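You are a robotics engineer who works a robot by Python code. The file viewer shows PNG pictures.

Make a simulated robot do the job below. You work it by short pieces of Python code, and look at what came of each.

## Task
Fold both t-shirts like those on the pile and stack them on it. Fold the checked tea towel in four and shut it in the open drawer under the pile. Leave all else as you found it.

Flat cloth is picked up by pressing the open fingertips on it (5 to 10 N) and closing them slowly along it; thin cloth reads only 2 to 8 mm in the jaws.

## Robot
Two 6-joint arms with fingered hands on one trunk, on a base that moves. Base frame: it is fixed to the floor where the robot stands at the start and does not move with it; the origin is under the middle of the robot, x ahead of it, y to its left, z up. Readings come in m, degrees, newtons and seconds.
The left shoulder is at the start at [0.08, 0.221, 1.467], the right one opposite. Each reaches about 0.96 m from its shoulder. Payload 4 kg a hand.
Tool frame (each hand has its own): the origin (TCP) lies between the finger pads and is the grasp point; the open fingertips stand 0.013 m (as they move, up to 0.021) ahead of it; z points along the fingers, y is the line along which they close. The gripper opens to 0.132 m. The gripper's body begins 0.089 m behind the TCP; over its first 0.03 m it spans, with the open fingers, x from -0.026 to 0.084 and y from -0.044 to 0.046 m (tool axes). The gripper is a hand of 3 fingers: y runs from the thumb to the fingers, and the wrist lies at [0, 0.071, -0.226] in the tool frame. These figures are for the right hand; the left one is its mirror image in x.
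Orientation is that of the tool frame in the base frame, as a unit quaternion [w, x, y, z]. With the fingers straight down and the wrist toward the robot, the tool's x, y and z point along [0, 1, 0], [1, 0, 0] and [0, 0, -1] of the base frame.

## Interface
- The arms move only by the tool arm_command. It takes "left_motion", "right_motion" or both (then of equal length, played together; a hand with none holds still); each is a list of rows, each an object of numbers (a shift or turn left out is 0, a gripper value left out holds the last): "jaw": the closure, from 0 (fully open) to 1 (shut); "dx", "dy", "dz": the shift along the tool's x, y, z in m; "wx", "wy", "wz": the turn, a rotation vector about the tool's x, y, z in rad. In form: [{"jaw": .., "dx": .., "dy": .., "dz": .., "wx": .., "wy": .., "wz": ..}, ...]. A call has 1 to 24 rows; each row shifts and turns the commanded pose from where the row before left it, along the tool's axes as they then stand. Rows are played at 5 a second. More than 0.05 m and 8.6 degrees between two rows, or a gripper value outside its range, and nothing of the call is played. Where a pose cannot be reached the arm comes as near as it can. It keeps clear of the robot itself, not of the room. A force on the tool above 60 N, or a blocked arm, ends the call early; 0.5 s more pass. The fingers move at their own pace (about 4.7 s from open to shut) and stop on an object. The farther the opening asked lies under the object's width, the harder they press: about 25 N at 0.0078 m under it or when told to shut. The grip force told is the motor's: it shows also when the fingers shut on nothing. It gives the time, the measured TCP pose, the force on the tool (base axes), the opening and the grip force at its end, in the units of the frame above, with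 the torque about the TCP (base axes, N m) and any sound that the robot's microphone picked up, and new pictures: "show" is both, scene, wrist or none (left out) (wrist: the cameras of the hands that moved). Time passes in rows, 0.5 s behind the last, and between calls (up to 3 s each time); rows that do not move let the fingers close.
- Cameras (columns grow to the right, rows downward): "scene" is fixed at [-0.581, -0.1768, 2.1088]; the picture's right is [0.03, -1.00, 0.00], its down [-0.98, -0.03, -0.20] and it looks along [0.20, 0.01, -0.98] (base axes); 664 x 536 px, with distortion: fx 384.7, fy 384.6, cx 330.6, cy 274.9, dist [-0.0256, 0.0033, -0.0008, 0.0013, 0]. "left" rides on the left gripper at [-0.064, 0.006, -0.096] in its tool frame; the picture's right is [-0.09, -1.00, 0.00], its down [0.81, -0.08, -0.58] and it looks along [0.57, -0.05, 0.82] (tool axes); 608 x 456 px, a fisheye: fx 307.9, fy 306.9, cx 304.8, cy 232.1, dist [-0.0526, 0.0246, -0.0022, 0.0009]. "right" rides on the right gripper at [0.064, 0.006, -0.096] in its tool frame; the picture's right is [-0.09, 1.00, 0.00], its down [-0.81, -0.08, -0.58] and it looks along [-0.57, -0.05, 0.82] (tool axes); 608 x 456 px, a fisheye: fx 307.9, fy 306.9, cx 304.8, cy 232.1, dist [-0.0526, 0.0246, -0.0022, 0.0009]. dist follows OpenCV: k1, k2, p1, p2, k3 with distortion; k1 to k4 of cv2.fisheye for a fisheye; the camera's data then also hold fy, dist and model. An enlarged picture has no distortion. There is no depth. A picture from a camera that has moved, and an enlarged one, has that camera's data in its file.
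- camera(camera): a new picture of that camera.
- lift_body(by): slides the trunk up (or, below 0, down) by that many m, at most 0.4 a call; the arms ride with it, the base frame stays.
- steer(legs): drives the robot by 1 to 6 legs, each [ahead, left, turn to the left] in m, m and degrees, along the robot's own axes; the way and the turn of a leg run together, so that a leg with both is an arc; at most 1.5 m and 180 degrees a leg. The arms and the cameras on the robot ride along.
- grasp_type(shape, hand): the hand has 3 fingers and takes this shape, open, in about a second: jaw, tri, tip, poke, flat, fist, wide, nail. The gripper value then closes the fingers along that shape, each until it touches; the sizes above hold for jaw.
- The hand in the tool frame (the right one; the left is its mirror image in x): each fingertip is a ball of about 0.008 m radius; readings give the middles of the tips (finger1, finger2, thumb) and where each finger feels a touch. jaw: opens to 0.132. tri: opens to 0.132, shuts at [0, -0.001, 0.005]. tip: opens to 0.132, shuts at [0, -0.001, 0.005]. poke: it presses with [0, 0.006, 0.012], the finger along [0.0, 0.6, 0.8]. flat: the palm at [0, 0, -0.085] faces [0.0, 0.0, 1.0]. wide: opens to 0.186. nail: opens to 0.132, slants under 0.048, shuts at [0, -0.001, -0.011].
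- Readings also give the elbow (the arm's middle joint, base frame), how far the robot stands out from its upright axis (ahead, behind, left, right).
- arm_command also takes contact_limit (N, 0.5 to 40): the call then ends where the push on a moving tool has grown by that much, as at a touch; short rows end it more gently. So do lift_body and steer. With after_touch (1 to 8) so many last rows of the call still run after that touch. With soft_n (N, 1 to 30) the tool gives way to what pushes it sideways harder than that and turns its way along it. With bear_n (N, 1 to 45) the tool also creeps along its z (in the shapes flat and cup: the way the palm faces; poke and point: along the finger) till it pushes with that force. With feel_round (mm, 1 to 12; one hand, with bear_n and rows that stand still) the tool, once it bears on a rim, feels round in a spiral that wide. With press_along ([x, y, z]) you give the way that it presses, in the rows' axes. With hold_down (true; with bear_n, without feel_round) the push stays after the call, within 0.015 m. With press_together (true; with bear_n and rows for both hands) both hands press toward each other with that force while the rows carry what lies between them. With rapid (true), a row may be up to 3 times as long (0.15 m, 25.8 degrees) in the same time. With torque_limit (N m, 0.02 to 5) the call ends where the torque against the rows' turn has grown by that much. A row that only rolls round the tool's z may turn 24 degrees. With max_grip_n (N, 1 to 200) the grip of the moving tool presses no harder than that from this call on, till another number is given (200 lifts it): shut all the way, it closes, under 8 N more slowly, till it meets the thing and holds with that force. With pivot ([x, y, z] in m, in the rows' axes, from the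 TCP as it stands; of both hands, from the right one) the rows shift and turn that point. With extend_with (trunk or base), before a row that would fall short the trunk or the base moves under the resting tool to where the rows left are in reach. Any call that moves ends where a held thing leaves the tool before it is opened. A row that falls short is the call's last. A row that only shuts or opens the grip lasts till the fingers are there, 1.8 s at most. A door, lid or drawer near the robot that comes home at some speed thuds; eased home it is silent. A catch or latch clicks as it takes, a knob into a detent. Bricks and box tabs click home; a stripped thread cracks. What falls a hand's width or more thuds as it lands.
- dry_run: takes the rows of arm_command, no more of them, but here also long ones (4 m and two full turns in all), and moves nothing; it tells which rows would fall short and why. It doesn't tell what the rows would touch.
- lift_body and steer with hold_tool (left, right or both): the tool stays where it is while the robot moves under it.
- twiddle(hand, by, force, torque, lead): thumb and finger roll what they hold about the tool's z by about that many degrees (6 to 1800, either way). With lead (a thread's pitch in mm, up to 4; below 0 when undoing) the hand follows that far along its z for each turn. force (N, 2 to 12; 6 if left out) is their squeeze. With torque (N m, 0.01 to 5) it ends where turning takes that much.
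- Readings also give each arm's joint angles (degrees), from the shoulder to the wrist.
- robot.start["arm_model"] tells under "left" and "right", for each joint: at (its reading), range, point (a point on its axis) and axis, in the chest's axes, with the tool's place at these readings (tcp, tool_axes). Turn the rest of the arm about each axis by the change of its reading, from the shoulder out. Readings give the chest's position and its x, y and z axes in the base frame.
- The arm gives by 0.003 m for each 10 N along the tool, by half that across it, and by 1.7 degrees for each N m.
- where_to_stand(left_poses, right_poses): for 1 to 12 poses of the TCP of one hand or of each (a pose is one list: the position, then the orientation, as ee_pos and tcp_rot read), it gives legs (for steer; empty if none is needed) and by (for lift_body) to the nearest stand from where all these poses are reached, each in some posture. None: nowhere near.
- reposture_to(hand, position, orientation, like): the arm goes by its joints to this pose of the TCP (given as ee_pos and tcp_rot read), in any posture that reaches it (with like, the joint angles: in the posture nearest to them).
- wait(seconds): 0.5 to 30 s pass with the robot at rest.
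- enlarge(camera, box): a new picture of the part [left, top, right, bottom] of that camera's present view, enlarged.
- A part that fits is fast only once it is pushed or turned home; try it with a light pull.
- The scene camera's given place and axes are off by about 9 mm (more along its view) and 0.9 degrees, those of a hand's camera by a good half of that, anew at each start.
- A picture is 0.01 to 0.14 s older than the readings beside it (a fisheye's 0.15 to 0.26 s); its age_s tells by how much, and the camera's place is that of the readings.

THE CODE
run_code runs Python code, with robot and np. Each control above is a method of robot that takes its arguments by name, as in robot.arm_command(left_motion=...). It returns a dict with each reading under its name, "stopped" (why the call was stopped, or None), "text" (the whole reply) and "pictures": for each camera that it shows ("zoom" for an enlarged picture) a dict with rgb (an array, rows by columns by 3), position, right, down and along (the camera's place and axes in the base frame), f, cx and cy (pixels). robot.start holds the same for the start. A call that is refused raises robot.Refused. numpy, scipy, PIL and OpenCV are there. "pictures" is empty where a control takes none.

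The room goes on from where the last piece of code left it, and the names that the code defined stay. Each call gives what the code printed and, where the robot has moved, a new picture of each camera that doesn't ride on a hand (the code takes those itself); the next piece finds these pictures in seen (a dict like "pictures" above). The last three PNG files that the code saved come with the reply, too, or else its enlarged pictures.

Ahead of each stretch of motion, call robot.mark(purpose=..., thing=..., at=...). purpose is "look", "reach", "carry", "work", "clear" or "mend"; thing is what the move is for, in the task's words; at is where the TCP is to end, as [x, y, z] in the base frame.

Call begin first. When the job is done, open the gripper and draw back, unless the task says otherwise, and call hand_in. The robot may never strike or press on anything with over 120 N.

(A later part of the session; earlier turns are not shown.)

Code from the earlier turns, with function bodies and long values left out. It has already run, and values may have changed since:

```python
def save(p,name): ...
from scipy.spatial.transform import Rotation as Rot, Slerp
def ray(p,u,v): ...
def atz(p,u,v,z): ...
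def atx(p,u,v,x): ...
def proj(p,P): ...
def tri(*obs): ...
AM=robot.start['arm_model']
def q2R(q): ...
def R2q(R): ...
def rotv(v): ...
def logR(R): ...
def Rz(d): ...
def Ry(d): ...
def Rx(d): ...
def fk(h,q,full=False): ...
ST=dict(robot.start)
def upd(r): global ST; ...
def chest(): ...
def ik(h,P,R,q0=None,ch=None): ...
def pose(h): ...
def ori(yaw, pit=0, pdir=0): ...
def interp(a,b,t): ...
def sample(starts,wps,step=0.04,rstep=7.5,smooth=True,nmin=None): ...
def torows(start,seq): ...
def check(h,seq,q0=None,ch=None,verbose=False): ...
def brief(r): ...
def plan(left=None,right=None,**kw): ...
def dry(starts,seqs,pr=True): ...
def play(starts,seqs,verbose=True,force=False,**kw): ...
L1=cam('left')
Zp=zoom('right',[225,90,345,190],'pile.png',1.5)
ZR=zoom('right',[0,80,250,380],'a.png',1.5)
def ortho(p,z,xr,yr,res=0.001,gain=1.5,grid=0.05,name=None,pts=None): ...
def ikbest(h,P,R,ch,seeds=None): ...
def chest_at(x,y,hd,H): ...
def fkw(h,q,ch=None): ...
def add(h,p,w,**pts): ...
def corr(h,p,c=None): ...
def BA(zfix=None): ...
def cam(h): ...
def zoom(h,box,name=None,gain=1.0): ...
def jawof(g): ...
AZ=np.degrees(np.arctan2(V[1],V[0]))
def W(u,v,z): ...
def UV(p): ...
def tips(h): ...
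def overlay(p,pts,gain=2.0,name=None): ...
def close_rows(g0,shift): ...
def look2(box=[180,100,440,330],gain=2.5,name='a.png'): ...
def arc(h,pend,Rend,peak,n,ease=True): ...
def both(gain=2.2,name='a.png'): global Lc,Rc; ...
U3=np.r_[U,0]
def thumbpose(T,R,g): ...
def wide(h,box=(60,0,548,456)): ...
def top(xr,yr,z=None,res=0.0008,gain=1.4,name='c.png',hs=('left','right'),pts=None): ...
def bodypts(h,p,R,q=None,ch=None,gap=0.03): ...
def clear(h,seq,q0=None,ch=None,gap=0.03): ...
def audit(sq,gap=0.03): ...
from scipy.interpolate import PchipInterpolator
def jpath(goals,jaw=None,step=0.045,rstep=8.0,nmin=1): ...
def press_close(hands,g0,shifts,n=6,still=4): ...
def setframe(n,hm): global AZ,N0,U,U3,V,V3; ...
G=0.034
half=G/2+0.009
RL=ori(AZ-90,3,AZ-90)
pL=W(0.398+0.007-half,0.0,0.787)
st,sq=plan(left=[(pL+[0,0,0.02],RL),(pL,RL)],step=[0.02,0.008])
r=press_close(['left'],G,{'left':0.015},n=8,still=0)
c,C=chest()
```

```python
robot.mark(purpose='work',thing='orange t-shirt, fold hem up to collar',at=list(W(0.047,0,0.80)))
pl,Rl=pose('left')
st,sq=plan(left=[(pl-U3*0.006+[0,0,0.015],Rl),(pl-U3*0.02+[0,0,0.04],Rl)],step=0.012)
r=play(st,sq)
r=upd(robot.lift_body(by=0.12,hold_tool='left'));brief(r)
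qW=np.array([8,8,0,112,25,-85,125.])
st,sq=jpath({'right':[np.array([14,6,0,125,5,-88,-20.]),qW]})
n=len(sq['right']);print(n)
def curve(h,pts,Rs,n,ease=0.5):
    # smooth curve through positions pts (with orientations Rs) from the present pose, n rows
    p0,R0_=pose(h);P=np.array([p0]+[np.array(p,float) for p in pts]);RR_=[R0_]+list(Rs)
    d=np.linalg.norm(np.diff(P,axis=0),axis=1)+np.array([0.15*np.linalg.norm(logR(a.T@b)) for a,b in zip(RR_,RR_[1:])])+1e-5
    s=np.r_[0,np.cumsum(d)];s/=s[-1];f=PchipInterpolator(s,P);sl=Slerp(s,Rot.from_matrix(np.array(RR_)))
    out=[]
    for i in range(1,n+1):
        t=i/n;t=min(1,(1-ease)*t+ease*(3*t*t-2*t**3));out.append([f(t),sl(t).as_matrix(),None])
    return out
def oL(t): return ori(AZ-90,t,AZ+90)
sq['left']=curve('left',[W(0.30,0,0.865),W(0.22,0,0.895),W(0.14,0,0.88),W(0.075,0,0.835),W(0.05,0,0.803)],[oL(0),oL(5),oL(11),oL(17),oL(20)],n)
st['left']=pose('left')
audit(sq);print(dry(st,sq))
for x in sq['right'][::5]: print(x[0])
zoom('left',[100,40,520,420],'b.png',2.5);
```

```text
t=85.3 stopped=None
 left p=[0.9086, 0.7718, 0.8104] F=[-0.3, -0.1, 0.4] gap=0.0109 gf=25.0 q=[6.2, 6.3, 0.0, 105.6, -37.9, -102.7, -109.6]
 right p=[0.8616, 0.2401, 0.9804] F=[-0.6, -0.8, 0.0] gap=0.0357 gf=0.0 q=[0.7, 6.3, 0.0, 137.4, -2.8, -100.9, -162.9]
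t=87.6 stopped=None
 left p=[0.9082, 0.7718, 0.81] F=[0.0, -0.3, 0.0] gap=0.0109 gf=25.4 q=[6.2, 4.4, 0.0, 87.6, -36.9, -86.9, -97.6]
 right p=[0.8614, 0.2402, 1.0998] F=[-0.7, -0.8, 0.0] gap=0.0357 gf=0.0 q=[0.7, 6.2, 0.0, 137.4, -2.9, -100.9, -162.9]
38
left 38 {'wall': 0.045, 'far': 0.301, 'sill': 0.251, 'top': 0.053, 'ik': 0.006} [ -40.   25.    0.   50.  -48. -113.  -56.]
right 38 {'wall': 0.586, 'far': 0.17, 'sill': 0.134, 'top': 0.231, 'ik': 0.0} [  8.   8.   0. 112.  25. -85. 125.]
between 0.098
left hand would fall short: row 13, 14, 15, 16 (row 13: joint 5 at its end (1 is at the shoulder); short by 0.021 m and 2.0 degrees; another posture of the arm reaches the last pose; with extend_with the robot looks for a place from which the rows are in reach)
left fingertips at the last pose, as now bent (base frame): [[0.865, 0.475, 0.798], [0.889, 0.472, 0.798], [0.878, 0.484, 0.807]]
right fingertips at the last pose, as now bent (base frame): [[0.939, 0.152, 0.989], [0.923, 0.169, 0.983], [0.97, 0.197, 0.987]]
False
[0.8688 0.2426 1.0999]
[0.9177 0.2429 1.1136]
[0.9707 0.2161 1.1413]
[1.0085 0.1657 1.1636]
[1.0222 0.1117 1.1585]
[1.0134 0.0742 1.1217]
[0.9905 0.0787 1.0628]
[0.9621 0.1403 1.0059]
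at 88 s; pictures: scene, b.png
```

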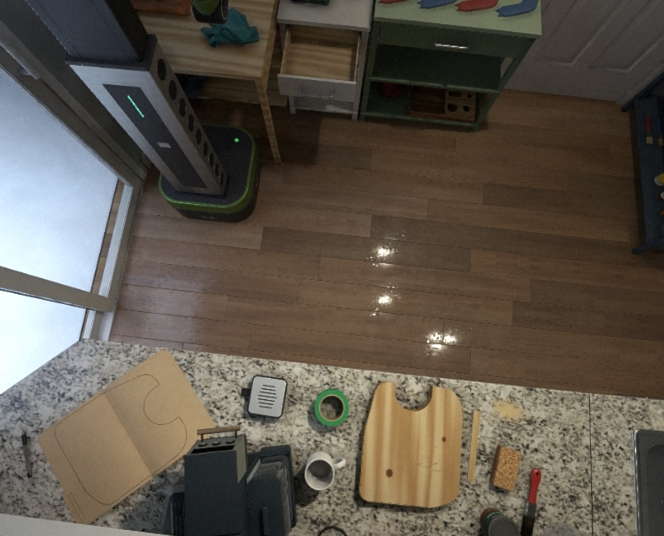

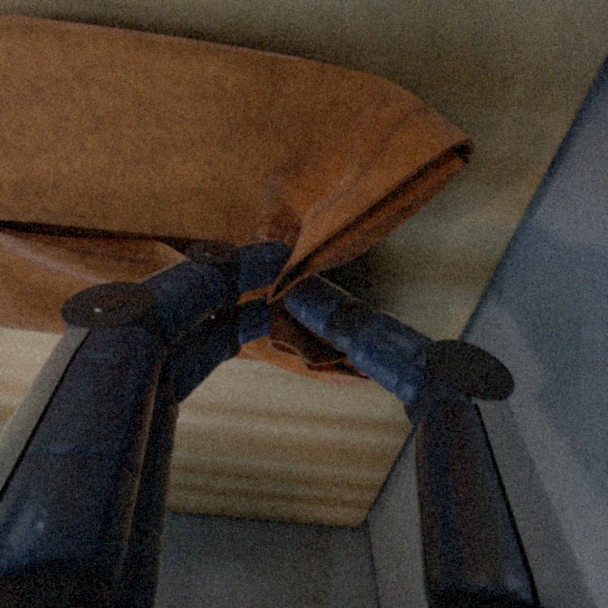

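```python
def oL(t,f=0,dy=0): return Ry(-f)@ori(AZ-90-dy,t,AZ+90)
sq['left']=curve('left',[W(0.30,0,0.862),W(0.22,0,0.89),W(0.14,0,0.875),W(0.075,0,0.835),W(0.05,0,0.803)],[oL(0),oL(4,4,2),oL(9,6,3),oL(16,4,2),oL(20,1,0)],n)
audit(sq)
r=play(st,sq)
both(gain=1.8);zoom('left',[100,0,560,420],'b.png',2.0);
```

```text
left 38 {'wall': 0.045, 'far': 0.302, 'sill': 0.252, 'top': 0.052, 'ik': 0.0} [ -40.   25.    0.   51.  -48. -113.  -55.]
right 38 {'wall': 0.586, 'far': 0.17, 'sill': 0.134, 'top': 0.231, 'ik': 0.0} [  8.   8.   0. 112.  25. -85. 125.]
between 0.1
t=96.8 stopped=None
 left p=[0.878, 0.4789, 0.8037] F=[-0.2, 0.9, 0.4] gap=0.0109 gf=25.6 q=[-40.5, 24.4, 0.0, 52.0, -48.1, -113.5, -55.5]
 right p=[0.9496, 0.1799, 0.9912] F=[-0.7, -0.8, -0.5] gap=0.0357 gf=0.1 q=[7.9, 7.8, 0.0, 112.7, 24.9, -85.4, 125.4]
at 97 s; pictures: scene, a.png, b.png
```

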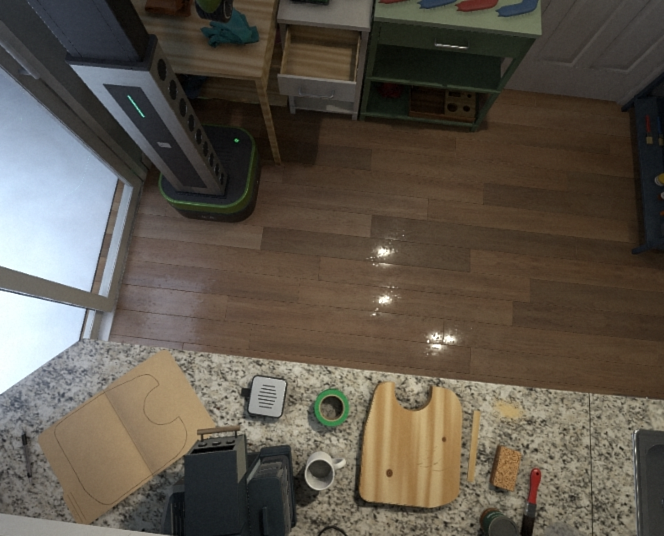

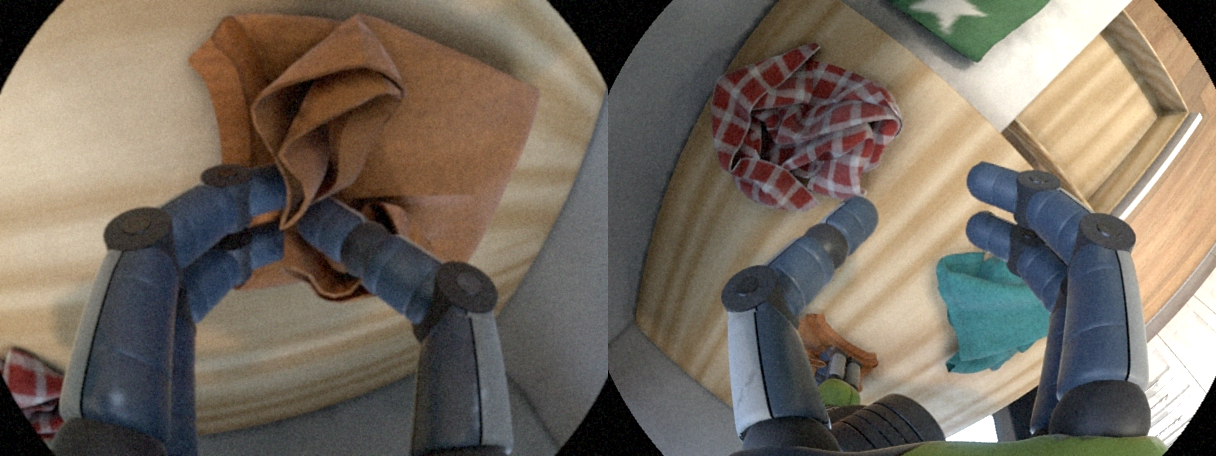

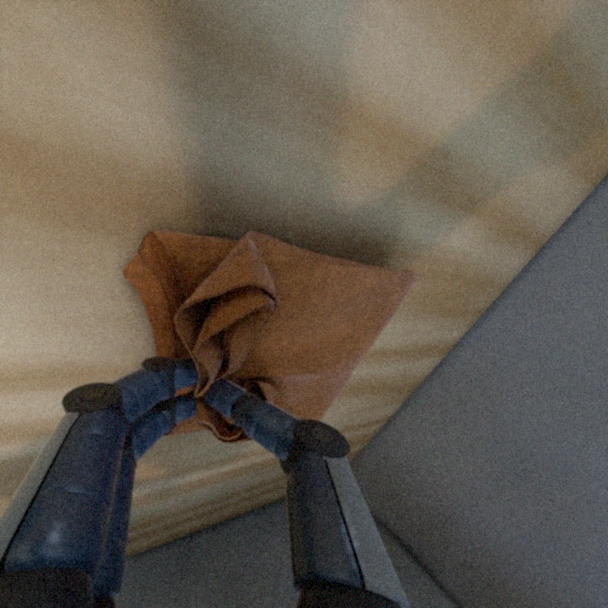

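```python
zb=zoom('right',[175,290,295,410],'a.png',1.8)
for n,uv,z in [('neck tip',(189,60),0.765),('shoulder',(226,15),0.772),('fold near',(539,92),0.78),('fold far',(470,265),0.78),('collar mid',(221,150),0.765)]:
    P=atz(Lc,*uv,z);print(n,P,UV(P))
```

```text
neck tip [0.8194 0.4444 0.765 ] [ 0.0089 -0.0547]
shoulder [0.8033 0.4588 0.772 ] [ 0.0216 -0.0722]
fold near [0.8244 0.6536 0.78  ] [ 0.2176 -0.0709]
fold far [0.9778 0.6373 0.78  ] [0.2168 0.0834]
collar mid [0.8605 0.4533 0.765 ] [ 0.0219 -0.0148]
at 97 s; pictures: a.png
```

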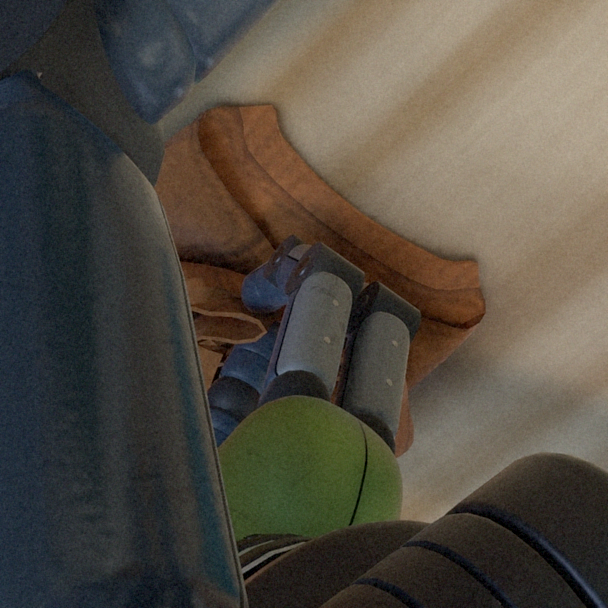

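```python
st,sq=plan(left=[(W(0.042,0,0.80),oL(18,2,0)),(W(0.022,0,0.802),oL(12,4,0),jawof(0.035)),(W(-0.025,0,0.80),oL(6,8,2))],step=0.009,nmin=[1,6,5],smooth=False)
audit(sq);r=play(st,sq)
zoom('left',[100,0,560,420],'b.png',2.0);
robot.mark(purpose='clear',thing='orange t-shirt',at=[0.80,0.56,0.95])
st,sq=plan(left=[(W(-0.03,0,0.84),oL(4,12,4)),([0.80,0.55,0.95],ori(-125,12,0))],step=0.035)
audit(sq);r=play(st,sq)
both(gain=1.8)
```

```text
left 13 {'wall': 0.258, 'far': 0.318, 'sill': 0.268, 'top': 0.051, 'ik': 0.0} [ -45.   22.    0.   59.  -40. -107.  -49.]
between 0.098
t=100.7 stopped=None
 left p=[0.87, 0.4066, 0.8002] F=[-0.8, 0.1, -0.2] gap=0.0357 gf=0.0 q=[-45.0, 21.8, 0.0, 59.8, -40.3, -107.9, -49.2]
 right p=[0.9496, 0.1796, 0.9914] F=[-0.9, -0.6, -0.1] gap=0.0357 gf=0.0 q=[8.0, 7.8, 0.0, 112.7, 25.0, -85.4, 125.3]
left 8 {'wall': 0.126, 'far': 0.343, 'sill': 0.295, 'top': 0.082, 'ik': 0.0} [ -39.  -10.    0.  124.  -50. -104.  -96.]
between 0.077
t=103.4 stopped=None
 left p=[0.8008, 0.5502, 0.9502] F=[-0.5, -0.2, -0.1] gap=0.0357 gf=0.1 q=[-38.7, -10.2, 0.0, 123.9, -49.6, -104.0, -96.1]
 right p=[0.9496, 0.1803, 0.9915] F=[-0.8, -0.7, 0.1] gap=0.0357 gf=0.0 q=[7.9, 7.8, 0.0, 112.6, 25.0, -85.4, 125.3]
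at 103 s; pictures: scene, b.png, a.png
```

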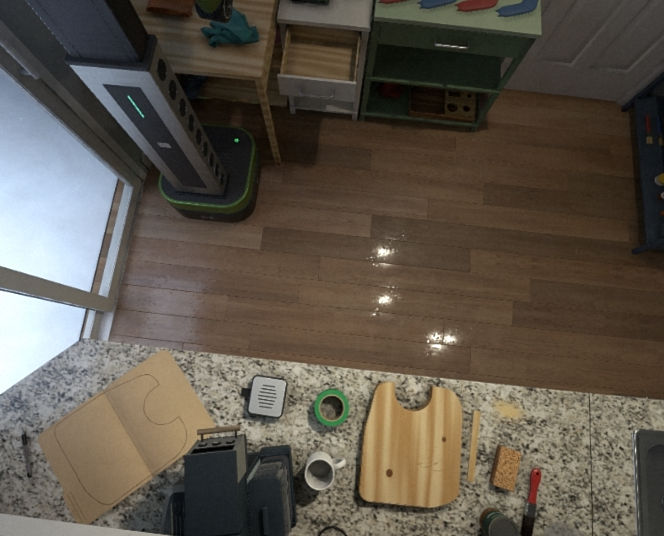

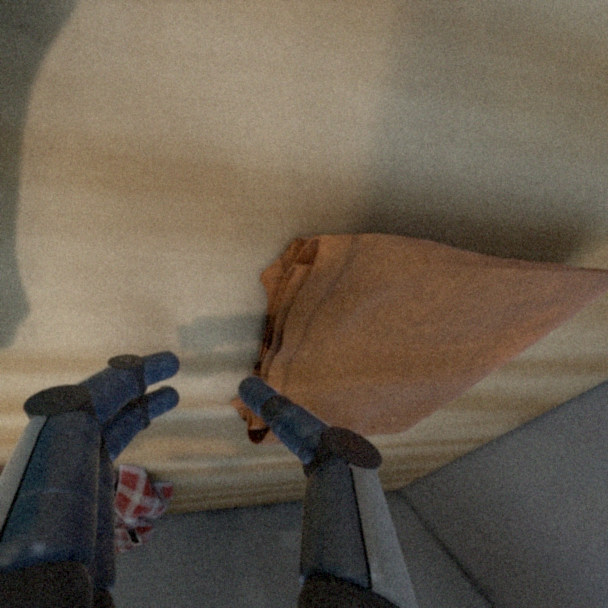

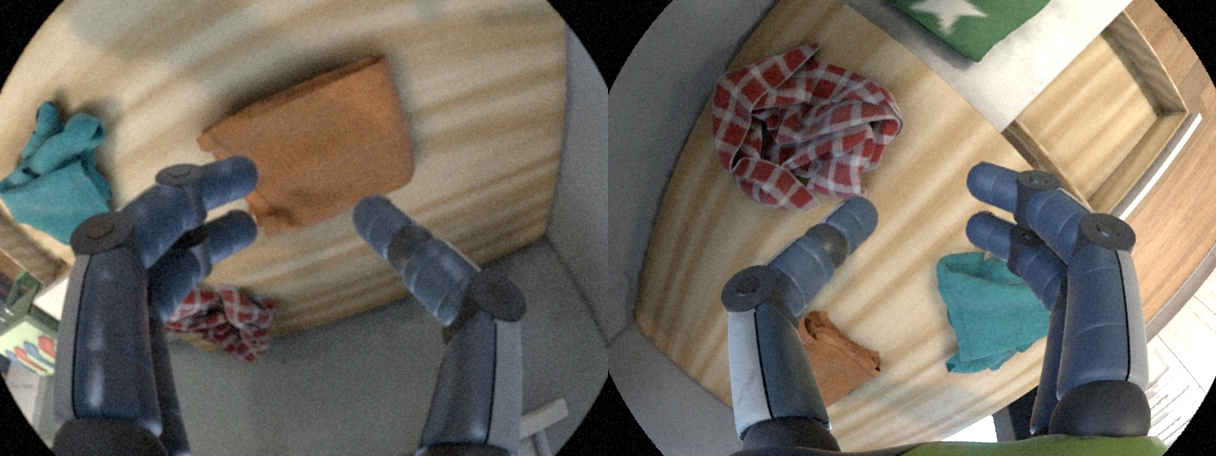

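```python
za=zoom('left',[180,40,440,260],'a.png',2.0)
zp=zoom('right',[250,0,440,100],'b.png',1.6)
top((0.74,1.04),(0.38,0.70),z=0.78,res=0.0005,gain=2.0,hs=('left',))
```

```text
at 103 s; pictures: a.png, b.png, c.png
```

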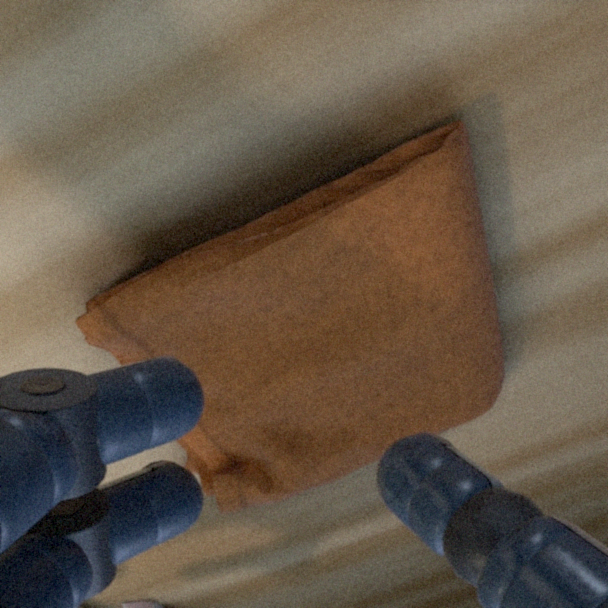

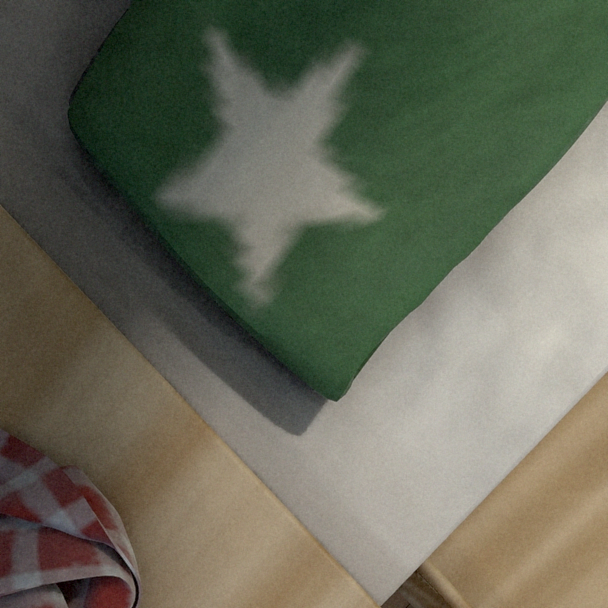

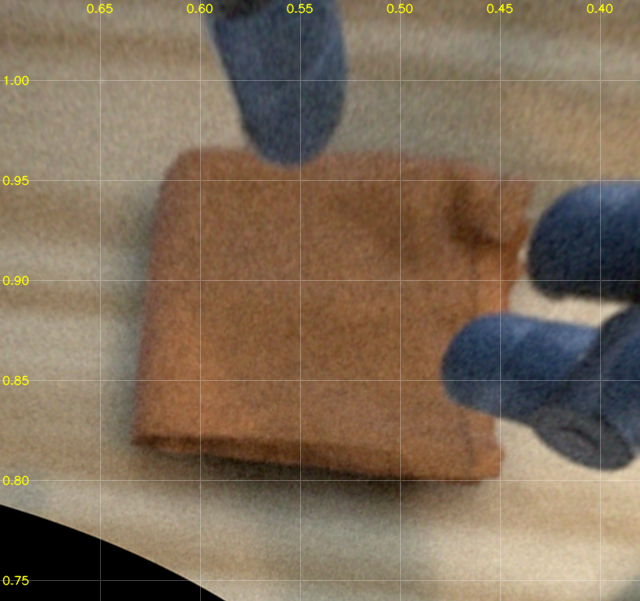

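```python
Zpc=corr('right',Zp)
for a,b in [((298,320),(362,45)),((228,238),(210,30)),((124,275),(157,198)),((122,374),(260,305)),((233,402),(385,215)),((120,478),(337,400)),((124,205),(68,115))]:
    print(tri((Zpc,*a),(zp,*b)))
for n,uv in dict(neckF=(496,235),neckN=(506,388),shN=(470,468),shF=(455,180),mid=(300,472),midF=(300,180),fold=(112,350)).items(): print(n,atz(Zpc,*uv,0.735))
c,C=chest()
for H in(1.32,1.36):
    ch=(np.r_[c[:2],H],C);print(H)
    print(ik('right',[0.89,0.61,0.78],ori(-96),ch=ch))
    for p,R in[([0.92,0.35,1.03],ori(0,50,0)),([1.04,-0.13,0.94],ori(90,10,0)),([1.04,-0.05,0.87],ori(90,10,-90)),([1.04,0.02,0.77],ori(90,20,-90)),([1.04,0.06,0.77],ori(90,20,-90))]:
        print(p,ik('right',p,R,[10,30,0,60,-30,-90,-90 if p[0]>1 else 0],ch=ch))
```

```text
(array([ 1.0418, -0.0498,  0.7348]), [0.0008, 0.0008])
(array([ 1.0915, -0.0157,  0.7379]), [0.0003, 0.0003])
(array([1.0755, 0.0381, 0.7379]), [0.0006, 0.0006])
(array([1.0178, 0.0392, 0.7374]), [0.0003, 0.0003])
(array([ 0.9969, -0.0163,  0.7368]), [0.0006, 0.0006])
(array([0.9664, 0.0424, 0.7271]), [0.001, 0.001])
(array([1.121 , 0.0387, 0.7352]), [0.0011, 0.0011])
neckF [ 1.0796 -0.1517  0.735 ]
neckN [ 0.9915 -0.1499  0.735 ]
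shN [ 0.9499 -0.1294  0.735 ]
shF [ 1.1152 -0.1333  0.735 ]
mid [ 0.9557 -0.0475  0.735 ]
midF [ 1.1246 -0.0534  0.735 ]
fold [1.0335 0.0452 0.735 ]
1.32
(array([-37.9359,  20.1535,   0.    ,  80.2502,  30.6668, -74.3794, 128.6766]), 1.230473724644116e-09)
[0.92, 0.35, 1.03] (array([ -20.2635,    1.3423,    0.    ,  136.4729,   -4.4972, -115.    ,   13.3874]), 0.050797720584847314)
[1.04, -0.13, 0.94] (array([  26.4334,   44.4358,    0.    ,   65.9022,  -29.6173,  -81.4261, -119.7836]), 1.191842318943898e-08)
[1.04, -0.05, 0.87] (array([  14.9252,   39.3349,    0.    ,   61.2943,  -46.9956,  -82.9278, -110.283 ]), 1.3629108242521713e-12)
[1.04, 0.02, 0.77] (array([  5.1609,  35.8777,   0.    ,  46.8927, -60.7698, -78.6599, -88.1396]), 2.6655191684046184e-12)
[1.04, 0.06, 0.77] (array([  1.2557,  34.6462,   0.    ,  49.033 , -60.4934, -82.4849, -87.0142]), 1.9031433713215237e-13)
1.36
(array([-37.9354,  20.0635,   0.    ,  73.7182,  31.8142, -68.7162, 125.057 ]), 4.600308050989985e-09)
[0.92, 0.35, 1.03] (array([ -20.129 ,    0.6465,    0.    ,  132.8182,   -3.9608, -115.    ,   13.8535]), 0.03403031866937589)
[1.04, -0.13, 0.94] (array([  26.434 ,   42.9258,    0.    ,   61.9002,  -30.1494,  -76.6455, -116.9876]), 2.5860862765530856e-08)
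[1.04, -0.05, 0.87] (array([  14.9259,   39.1829,    0.    ,   54.8984,  -47.7844,  -78.4913, -105.4017]), 8.181069134600087e-13)
[1.04, 0.02, 0.77] (array([  5.1617,  40.1251,   0.    ,  32.1961, -63.0414, -73.7258, -78.6502]), 3.323462697249474e-12)
[1.04, 0.06, 0.77] (array([  1.2565,  38.2912,   0.    ,  35.5747, -61.9954, -77.7532, -78.2844]), 1.6461048576596245e-08)
at 103 s; pictures: none, as the robot has not moved
```

```python
G=0.036;half=G/2+0.009
RR=ori(AZ-90,2,AZ-90)
pF_=np.array([0.892,0.627,0]);pR=pF_+U3*(0.010-half)
robot.mark(purpose='reach',thing='folded orange t-shirt',at=[pR[0],pR[1],0.78])
st,sq=plan(left=[([0.77,0.70,1.05],ori(-140,8,0)),([0.74,0.76,1.12],ori(-160,5,0))],
           right=[([0.93,0.36,1.01],ori(-105,12,10),jawof(G)),([pR[0],pR[1],0.94],RR)],step=0.04)
audit(sq);r=play(st,sq)
r=upd(robot.lift_body(by=-0.10));brief(r)
both(gain=1.8)
za=zoom('right',[130,40,480,340],'b.png',1.8)
```

```text
left 12 {'wall': 0.051, 'far': 0.417, 'sill': 0.367, 'top': 0.223, 'ik': 0.065} [  16.    1.    0.  147.   -5. -115. -172.]
right 12 {'wall': 0.205, 'far': 0.215, 'sill': 0.188, 'top': 0.209, 'ik': 0.0} [-39.  22.   0.  85.  28. -81. 133.]
between 0.159
left hand would fall short: row 5, 6, 7, 8, 9, 10, 11, 12 (row 5: joint 3 at its end (1 is at the shoulder); short by 0.022 m and 2.0 degrees; no clear posture reaches the last pose from here; it does with the base -0.1 m ahead and 0.0 to the left; with extend_with the robot looks for a place from which the rows are in reach)
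left fingertips at the last pose, as now bent (base frame): [[0.711, 0.762, 1.112], [0.719, 0.74, 1.113], [0.764, 0.769, 1.117]]
right fingertips at the last pose, as now bent (base frame): [[0.901, 0.582, 0.935], [0.877, 0.585, 0.935], [0.894, 0.636, 0.934]]
Traceback (most recent call last):
  File "code51", line 8, in <module>
    audit(sq);r=play(st,sq)
                ~~~~^^^^^^^
  File "code8", line 13, in play
    if not force and not dry(starts,seqs): raise RuntimeError('dry run fails')
                                           ^^^^^^^^^^^^^^^^^^^^^^^^^^^^^^^^^^^
RuntimeError: dry run fails
at 103 s; pictures: scene
```

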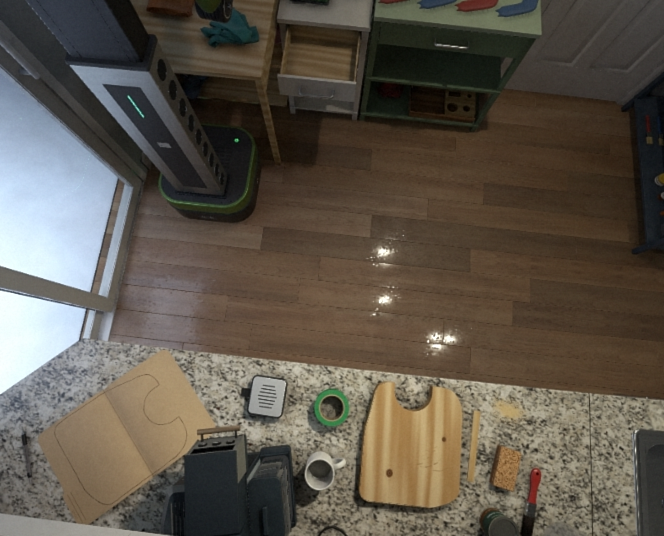

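```python
st,sq=plan(left=[([0.79,0.70,0.99],ori(-138,10,0)),([0.79,0.765,1.0],ori(-152,8,0))],
           right=[([0.93,0.36,1.01],ori(-105,12,10),jawof(G)),([pR[0],pR[1],0.94],RR)],step=0.04)
audit(sq);r=play(st,sq)
r=upd(robot.lift_body(by=-0.10));brief(r)
both(gain=1.8)
za=zoom('right',[130,40,480,340],'b.png',1.8)
```

```text
left 12 {'wall': 0.046, 'far': 0.413, 'sill': 0.363, 'top': 0.22, 'ik': 0.0} [  14.  -22.    0.  142.  -11.  -74. -162.]
right 12 {'wall': 0.205, 'far': 0.215, 'sill': 0.188, 'top': 0.209, 'ik': 0.0} [-39.  22.   0.  85.  28. -81. 133.]
between 0.114
t=107.1 stopped=None
 left p=[0.7893, 0.765, 0.999] F=[-0.4, 0.0, 0.0] gap=0.0357 gf=0.1 q=[13.9, -22.6, 0.0, 142.8, -10.8, -74.1, -161.8]
 right p=[0.8922, 0.6095, 0.9386] F=[-0.2, 0.1, 0.7] gap=0.0357 gf=0.0 q=[-38.5, 22.0, 0.0, 85.2, 28.0, -81.5, 133.0]
t=108.9 stopped=None
 left p=[0.7891, 0.7646, 0.8997] F=[-0.7, -0.7, 0.2] gap=0.0357 gf=0.1 q=[13.8, -22.6, 0.0, 142.8, -10.9, -74.2, -161.7]
 right p=[0.8916, 0.6095, 0.8394] F=[0.5, -0.1, 1.1] gap=0.0357 gf=0.0 q=[-38.6, 21.9, 0.0, 85.4, 27.9, -81.5, 133.1]
at 109 s; pictures: scene, a.png, b.png
```

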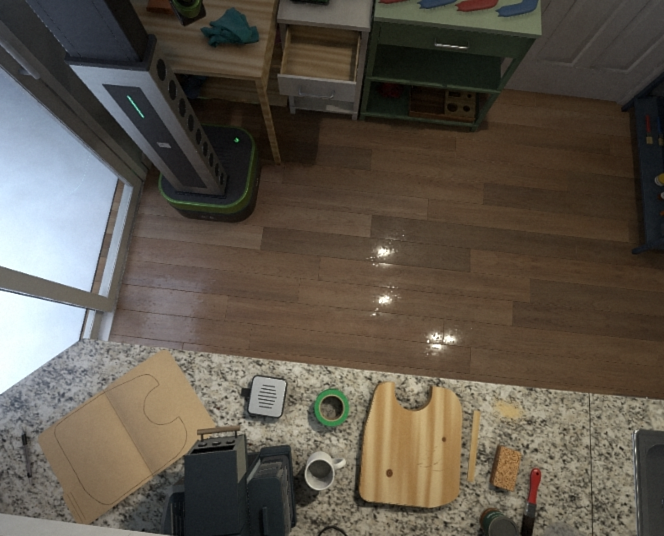

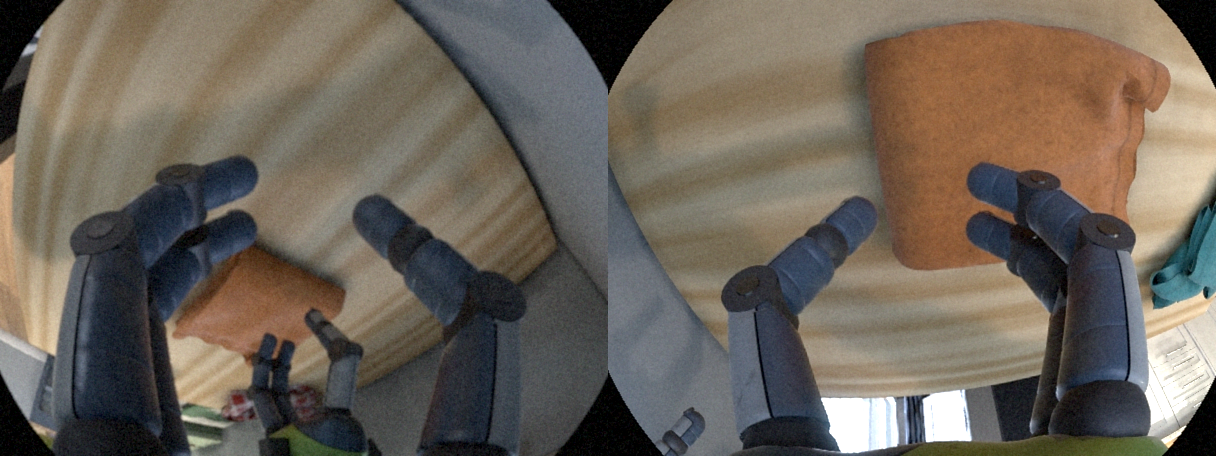

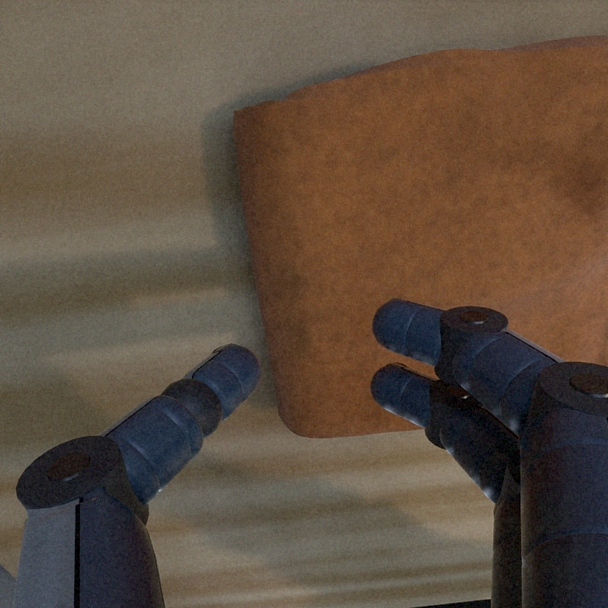

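```python
a=atz(za,235,110,0.776);b=atz(za,283,428,0.776);m=atz(za,255,275,0.776);print(a,b,m,tips('right'))
mid=(a+b)/2
pr,Rr=pose('right')
p=mid+U3*(0.011-half);p[2]=0.790;print(p)
st,sq=plan(right=[(p+[0,0,0.015],RR),(p,RR)],step=[0.018,0.008]);r=play(st,sq)
r=upd(robot.arm_command(right_motion=[{}]*7,bear_n=8));brief(r);print(tips('right'))
zoom('right',[130,60,480,360],'a.png',1.8);
```

```text
[0.964  0.6178 0.776 ] [0.8189 0.6347 0.776 ] [0.9067 0.6266 0.776 ] [[0.9012 0.5821 0.8354]
 [0.8767 0.5851 0.8352]
 [0.8949 0.6362 0.8336]]
[0.8898 0.6103 0.79  ]
t=110.1 stopped=None
 left p=[0.7891, 0.7646, 0.8992] F=[-0.6, -0.5, 0.2] gap=0.0357 gf=0.2 q=[13.8, -22.6, 0.0, 142.7, -10.9, -74.0, -161.7]
 right p=[0.8898, 0.6107, 0.7895] F=[-0.3, 0.1, 2.0] gap=0.0357 gf=0.0 q=[-38.6, 20.8, 0.0, 78.7, 29.3, -74.6, 128.8]
t=111.7 stopped=None
 left p=[0.7889, 0.7645, 0.8992] F=[-0.6, -0.3, 0.1] gap=0.0357 gf=0.0 q=[13.8, -22.6, 0.0, 142.7, -10.9, -74.0, -161.7]
 right p=[0.8898, 0.6103, 0.7836] F=[-0.7, 0.0, 6.0] gap=0.036 gf=0.2 q=[-38.5, 20.8, 0.0, 77.6, 29.4, -73.8, 128.4]
[[0.8996 0.583  0.7794]
 [0.8751 0.5859 0.7792]
 [0.893  0.6371 0.778 ]]
at 112 s; pictures: scene, a.png
```

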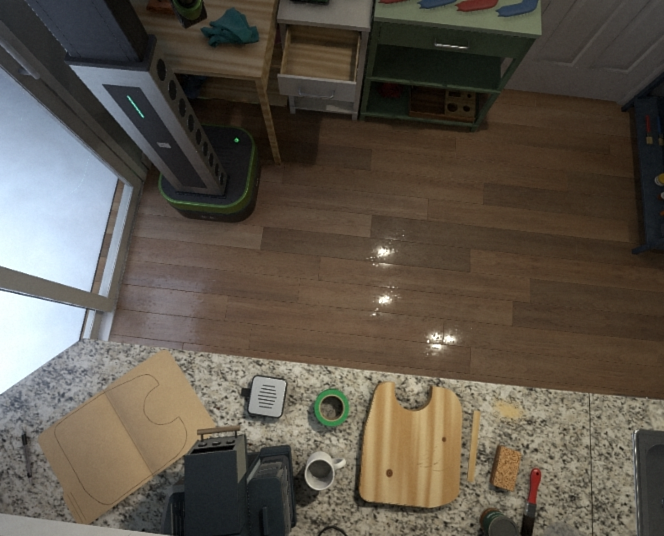

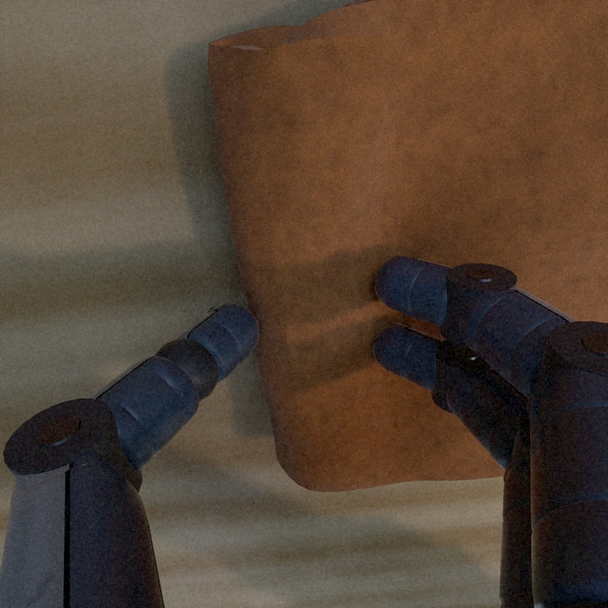

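```python
pr,Rr=pose('right');Rn=ori(AZ-90,11,AZ-90);w=logR(Rr.T@Rn);print(w)
rows=[dict(wx=float(w[0]/3))]*3+[{}]*2
r=upd(robot.arm_command(right_motion=rows,bear_n=9,pivot=[0,0.027,0.005]));print(tips('right'),r['right_force'])
r=press_close(['right'],G,{'right':0.012},n=9,still=0);print(r['right_fingertips'])
robot.mark(purpose='carry',thing='folded orange t-shirt',at=[1.044,0.012,0.77])
zoom('right',[130,60,480,360],'a.png',1.8);
zoom('left',[160,220,380,420],'b.png',1.8);
```

```text
[-0.1597  0.0043  0.0013]
[[0.8999 0.5843 0.7784]
 [0.8759 0.5868 0.7795]
 [0.8938 0.6372 0.7702]] [-1.1, 1.3, 7.5]
t=115.5 stopped=None
 left p=[0.7889, 0.7649, 0.8991] F=[-0.6, -0.5, 0.3] gap=0.0357 gf=0.1 q=[13.8, -22.6, 0.0, 142.7, -10.9, -74.0, -161.7]
 right p=[0.8897, 0.6, 0.7793] F=[-0.1, 3.2, 7.2] gap=0.0146 gf=24.5 q=[-40.6, 23.6, 0.0, 73.9, 21.7, -77.4, 131.5]
[[0.0124, 0.0089, 0.0027], [-0.0117, 0.0101, 0.0034], [-0.0004, -0.0078, 0.0002]]
at 116 s; pictures: scene, a.png, b.png
```

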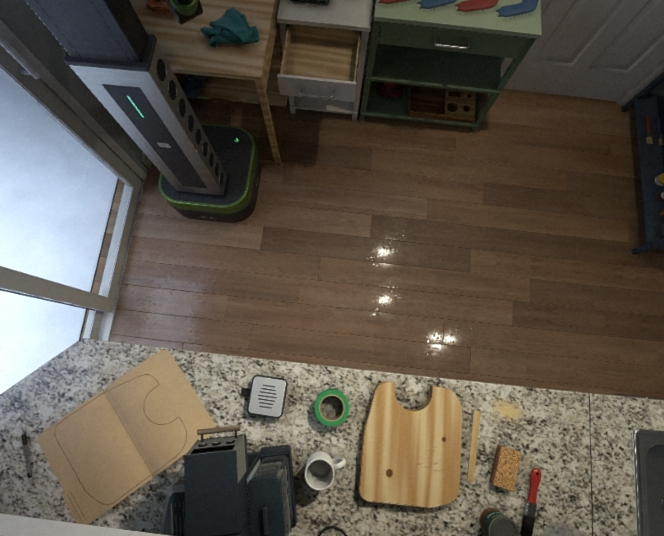

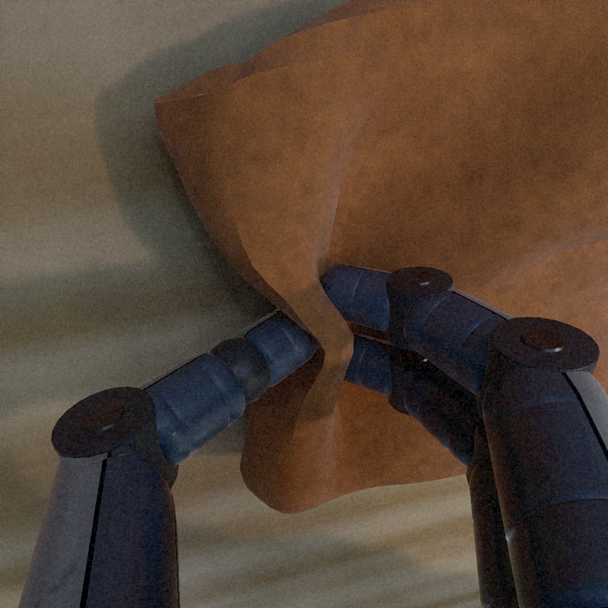

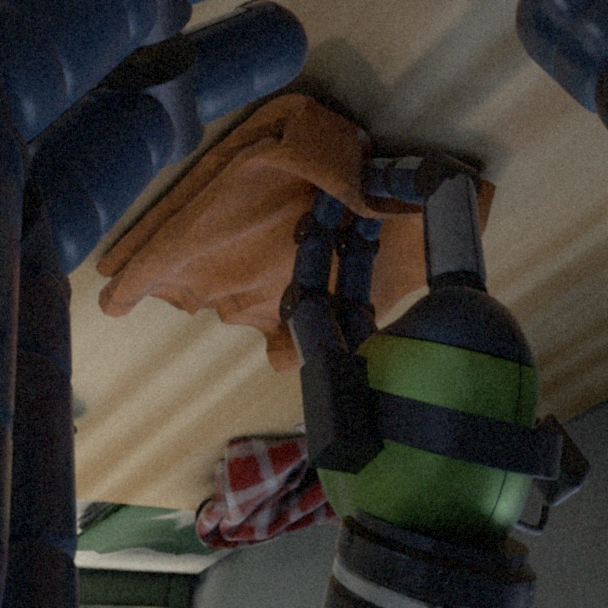

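```python
sq={'right':curve('right',[[0.888,0.585,0.83],[0.885,0.54,0.90],[0.885,0.48,0.955],[0.90,0.44,0.985]],[ori(AZ-90,15,AZ-90),ori(AZ-90,22,AZ-90),ori(AZ-90,28,AZ-90),ori(AZ-85,32,AZ-85)],14)}
st={'right':pose('right')};audit(sq);r=play(st,sq)
both(gain=1.8);zoom('left',[120,260,400,456],'b.png',1.8);
```

```text
right 14 {'wall': 0.211, 'far': 0.253, 'sill': 0.203, 'top': 0.05, 'ik': 0.041} [ -34.   24.    0.  103.    6. -115.  125.]
between 0.118
right hand would fall short: row 10, 11, 12, 13, 14 (row 10: joint 5 at its end (1 is at the shoulder); short by 0.005 m and 0.0 degrees; the last pose is in reach with the trunk moved by 0.1 m; with extend_with the robot looks for a place from which the rows are in reach)
right fingertips at the last pose, as now bent (base frame): [[0.911, 0.43, 0.984], [0.887, 0.43, 0.985], [0.899, 0.446, 0.978]]
Traceback (most recent call last):
  File "code55", line 3, in <module>
    st={'right':pose('right')};audit(sq);r=play(st,sq)
                                           ~~~~^^^^^^^
  File "code8", line 13, in play
    if not force and not dry(starts,seqs): raise RuntimeError('dry run fails')
                                           ^^^^^^^^^^^^^^^^^^^^^^^^^^^^^^^^^^^
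RuntimeError: dry run fails
at 116 s; pictures: scene
```

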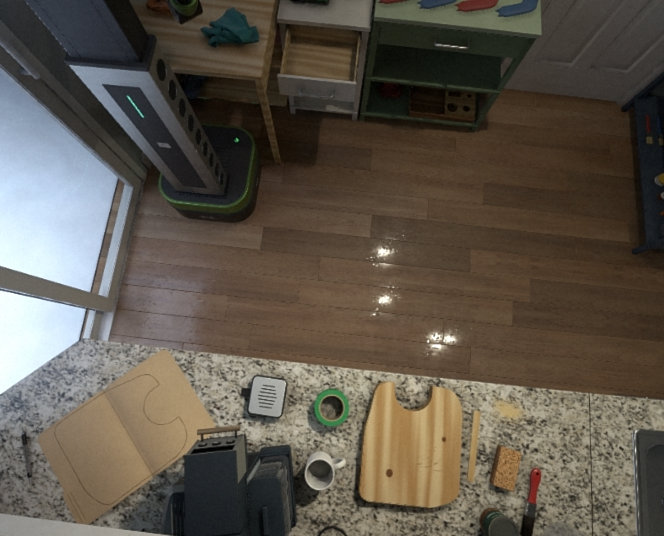

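```python
print('curtain',atx(ZR,455,148,1.10),'grey',atx(ZR,330,152,1.19),atx(ZR,420,152,1.17),'sill',atx(ZR,250,165,1.2),tri((ZR,252,150),(L1,510,28)))
sq={'right':curve('right',[[0.888,0.585,0.825],[0.885,0.545,0.885],[0.885,0.49,0.935]],[ori(AZ-90,13,AZ-90),ori(AZ-90,16,AZ-90),ori(AZ-90,18,AZ-90)],11)}
st={'right':pose('right')};audit(sq);r=play(st,sq)
r=upd(robot.lift_body(by=0.11));brief(r)
both(gain=1.8);zoom('left',[120,260,400,456],'b.png',1.8);
```

```text
curtain [ 1.1    -0.5315  1.0634] grey [ 1.19   -0.2172  1.0438] [ 1.17   -0.4889  1.0256] sill [1.2   0.04  1.033] (array([1.1888, 0.0151, 1.0765]), [0.0034, 0.0034])
right 11 {'wall': 0.211, 'far': 0.269, 'sill': 0.219, 'top': 0.05, 'ik': 0.0} [ -33.   23.    0.  102.   19. -111.  134.]
between 0.123
t=118.3 stopped=None
 left p=[0.7891, 0.7644, 0.8992] F=[-0.7, -0.4, 0.2] gap=0.0357 gf=0.1 q=[13.8, -22.6, 0.0, 142.7, -10.9, -74.0, -161.7]
 right p=[0.8844, 0.4887, 0.9318] F=[0.4, 0.9, -0.1] gap=0.0112 gf=24.6 q=[-33.3, 22.7, 0.0, 102.0, 18.6, -110.6, 133.8]
t=120.2 stopped=None
 left p=[0.7892, 0.7647, 1.0086] F=[-0.6, -0.2, -0.3] gap=0.0357 gf=0.1 q=[13.9, -22.6, 0.0, 142.5, -10.8, -73.9, -161.7]
 right p=[0.8841, 0.489, 1.041] F=[0.1, 0.6, 0.0] gap=0.0112 gf=24.5 q=[-33.4, 22.7, 0.0, 101.8, 18.4, -110.5, 133.8]
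at 121 s; pictures: scene, a.png, b.png
```

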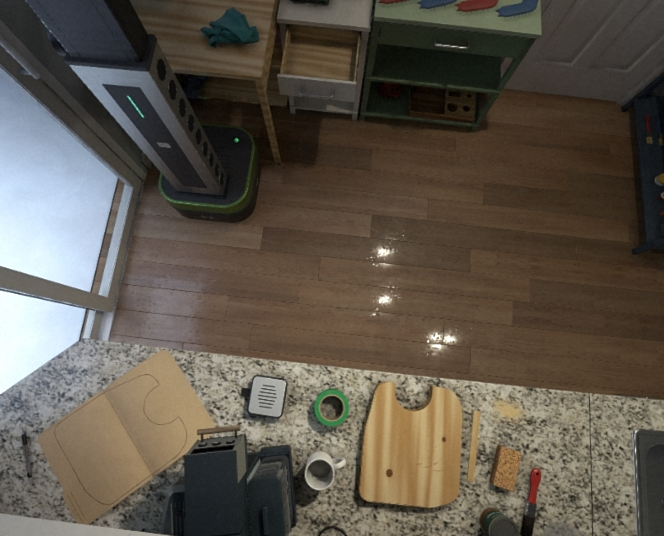

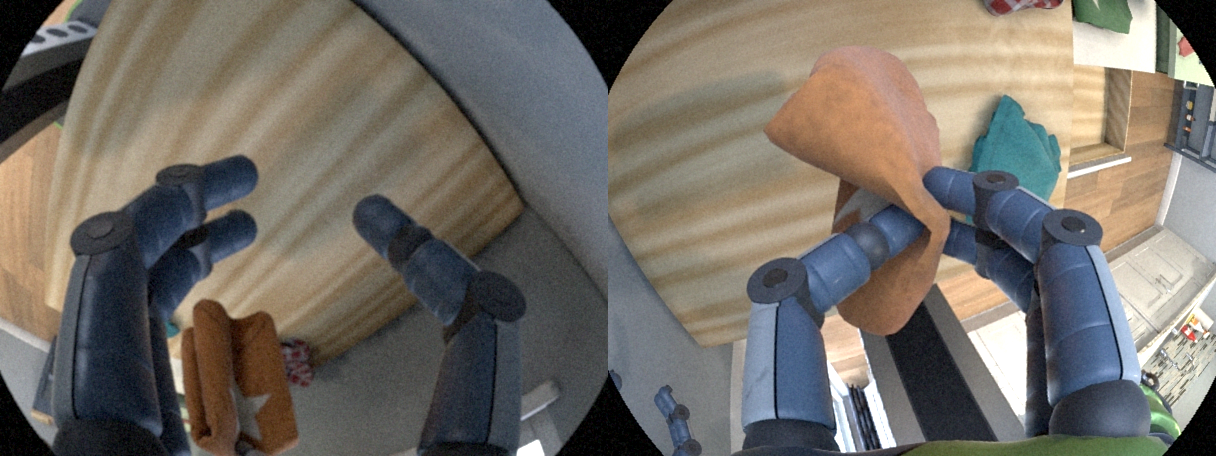

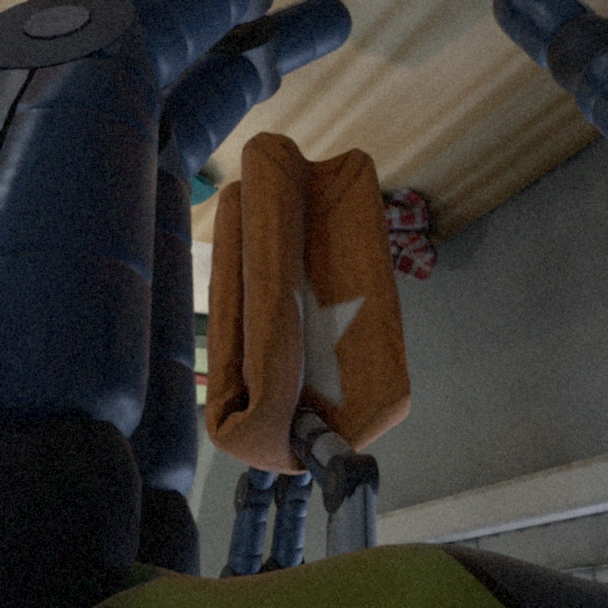

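```python
def ot(yaw,t): return ori(yaw,t,yaw)   # fingers tipped toward the two-finger side
sq={'right':curve('right',[[0.91,0.42,1.045],[0.94,0.32,1.045],[0.965,0.2,1.045],[0.99,0.07,1.04],[1.02,-0.06,1.04],[1.035,-0.14,1.04]],[ot(-70,25),ot(-40,40),ot(-5,46),ot(35,28),ot(70,5),ot(87,-10)],36,ease=0.25)}
st={'right':pose('right')};audit(sq)
rows=torows(st['right'],sq['right']);print(max(np.degrees(np.linalg.norm([x['wx'],x['wy'],x['wz']])) for x in rows))
print(dry(st,sq))
```

```text
right 36 {'wall': 0.323, 'far': 0.111, 'sill': 0.085, 'top': 0.241, 'ik': 0.037} [  23.   48.    0.   53.  -46.  -80. -114.]
between 0.179
6.527360275878006
right hand would fall short: row 2, 3, 4, 5, 6, 7, 8, 9, 10, 11, 12, 13, 14, 15, 16, 17, 18 (row 2: joint 5 at its end (1 is at the shoulder); short by 0.028 m and 10.0 degrees; another posture of the arm reaches the last pose; with extend_with the robot looks for a place from which the rows are in reach)
right fingertips at the last pose, as now bent (base frame): [[1.021, -0.132, 1.033], [1.046, -0.131, 1.033], [1.033, -0.147, 1.039]]
False
at 122 s; pictures: scene
```

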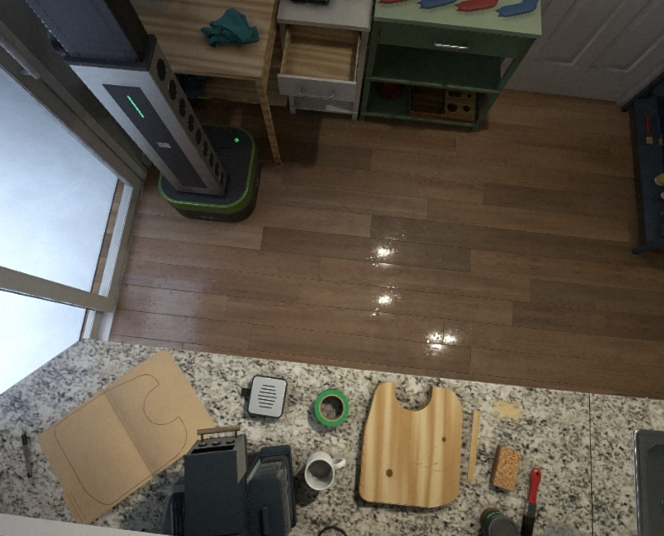

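```python
def lean_fix(h,seq,lim=-111.5,ch=None,q0=None):
    c,C=ch if ch is not None else chest();sh=c+C@np.array(AM[h]['point'][1]);q=np.array(ST[h+'_joint angles'] if q0 is None else q0,float);L=[]
    def leaned(P,A,a):
        az=np.degrees(np.arctan2(P[1]-sh[1],P[0]-sh[0]));return Rz(az)@Ry(-a)@Rz(-az)@A
    for P,A,j in seq:
        for a in np.arange(0,50,2.):
            q2,e=ik(h,P,leaned(P,A,a),q,ch)
            if e<1e-3 and q2[5]>lim: break
        else: a=0;q2,e=ik(h,P,A,q,ch)
        q=q2;L.append(a)
    L=np.array(L);S=L.copy()
    for i in range(len(L)): S[i]=max(L[k]-1.6*abs(i-k) for k in range(len(L)))
    S=np.maximum(S,0);S=np.minimum(S,np.maximum(L,(np.arange(len(L))+1)*3.0))
    print('lean',S.round())
    return [[P,leaned(P,A,a),j] for (P,A,j),a in zip(seq,S)]
seq=curve('right',[[0.925,0.42,1.035],[0.965,0.32,1.04],[0.99,0.2,1.04],[1.005,0.07,1.035],[1.022,-0.06,1.03],[1.035,-0.14,1.03]],[ot(-70,25),ot(-40,40),ot(-5,46),ot(35,28),ot(70,5),ot(87,-10)],36,ease=0.25)
sq={'right':lean_fix('right',seq)}
audit(sq)
rows=torows(st['right'],sq['right']);print(max(np.degrees(np.linalg.norm([x['wx'],x['wy'],x['wz']])) for x in rows))
r=play(st,sq)
both(gain=1.8);zoom('right',[100,0,520,420],'b.png',1.8);
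```

```text
lean [ 3.  6.  9. 11. 12. 14. 14. 14. 14. 14. 14. 12. 12. 10.  9.  8.  8. 10. 11. 13. 14. 16. 16. 16. 14. 13. 11. 10.  8.  6.  5.  3.  2.  0.  0.  0.]
right 36 {'wall': 0.327, 'far': 0.111, 'sill': 0.085, 'top': 0.243, 'ik': 0.0} [  23.   48.    0.   52.  -46.  -79. -112.]
between 0.18
6.882051302466881
t=131.7 stopped=None
 left p=[0.7895, 0.7633, 1.0098] F=[-0.8, 0.1, -0.2] gap=0.0357 gf=0.0 q=[13.9, -22.7, 0.0, 142.8, -10.8, -74.0, -161.8]
 right p=[1.0333, -0.1403, 1.0276] F=[-0.1, 0.9, 0.0] gap=0.0102 gf=24.9 q=[22.7, 46.7, 0.0, 53.5, -45.4, -79.5, -113.1]
at 132 s; pictures: scene, a.png, b.png
```

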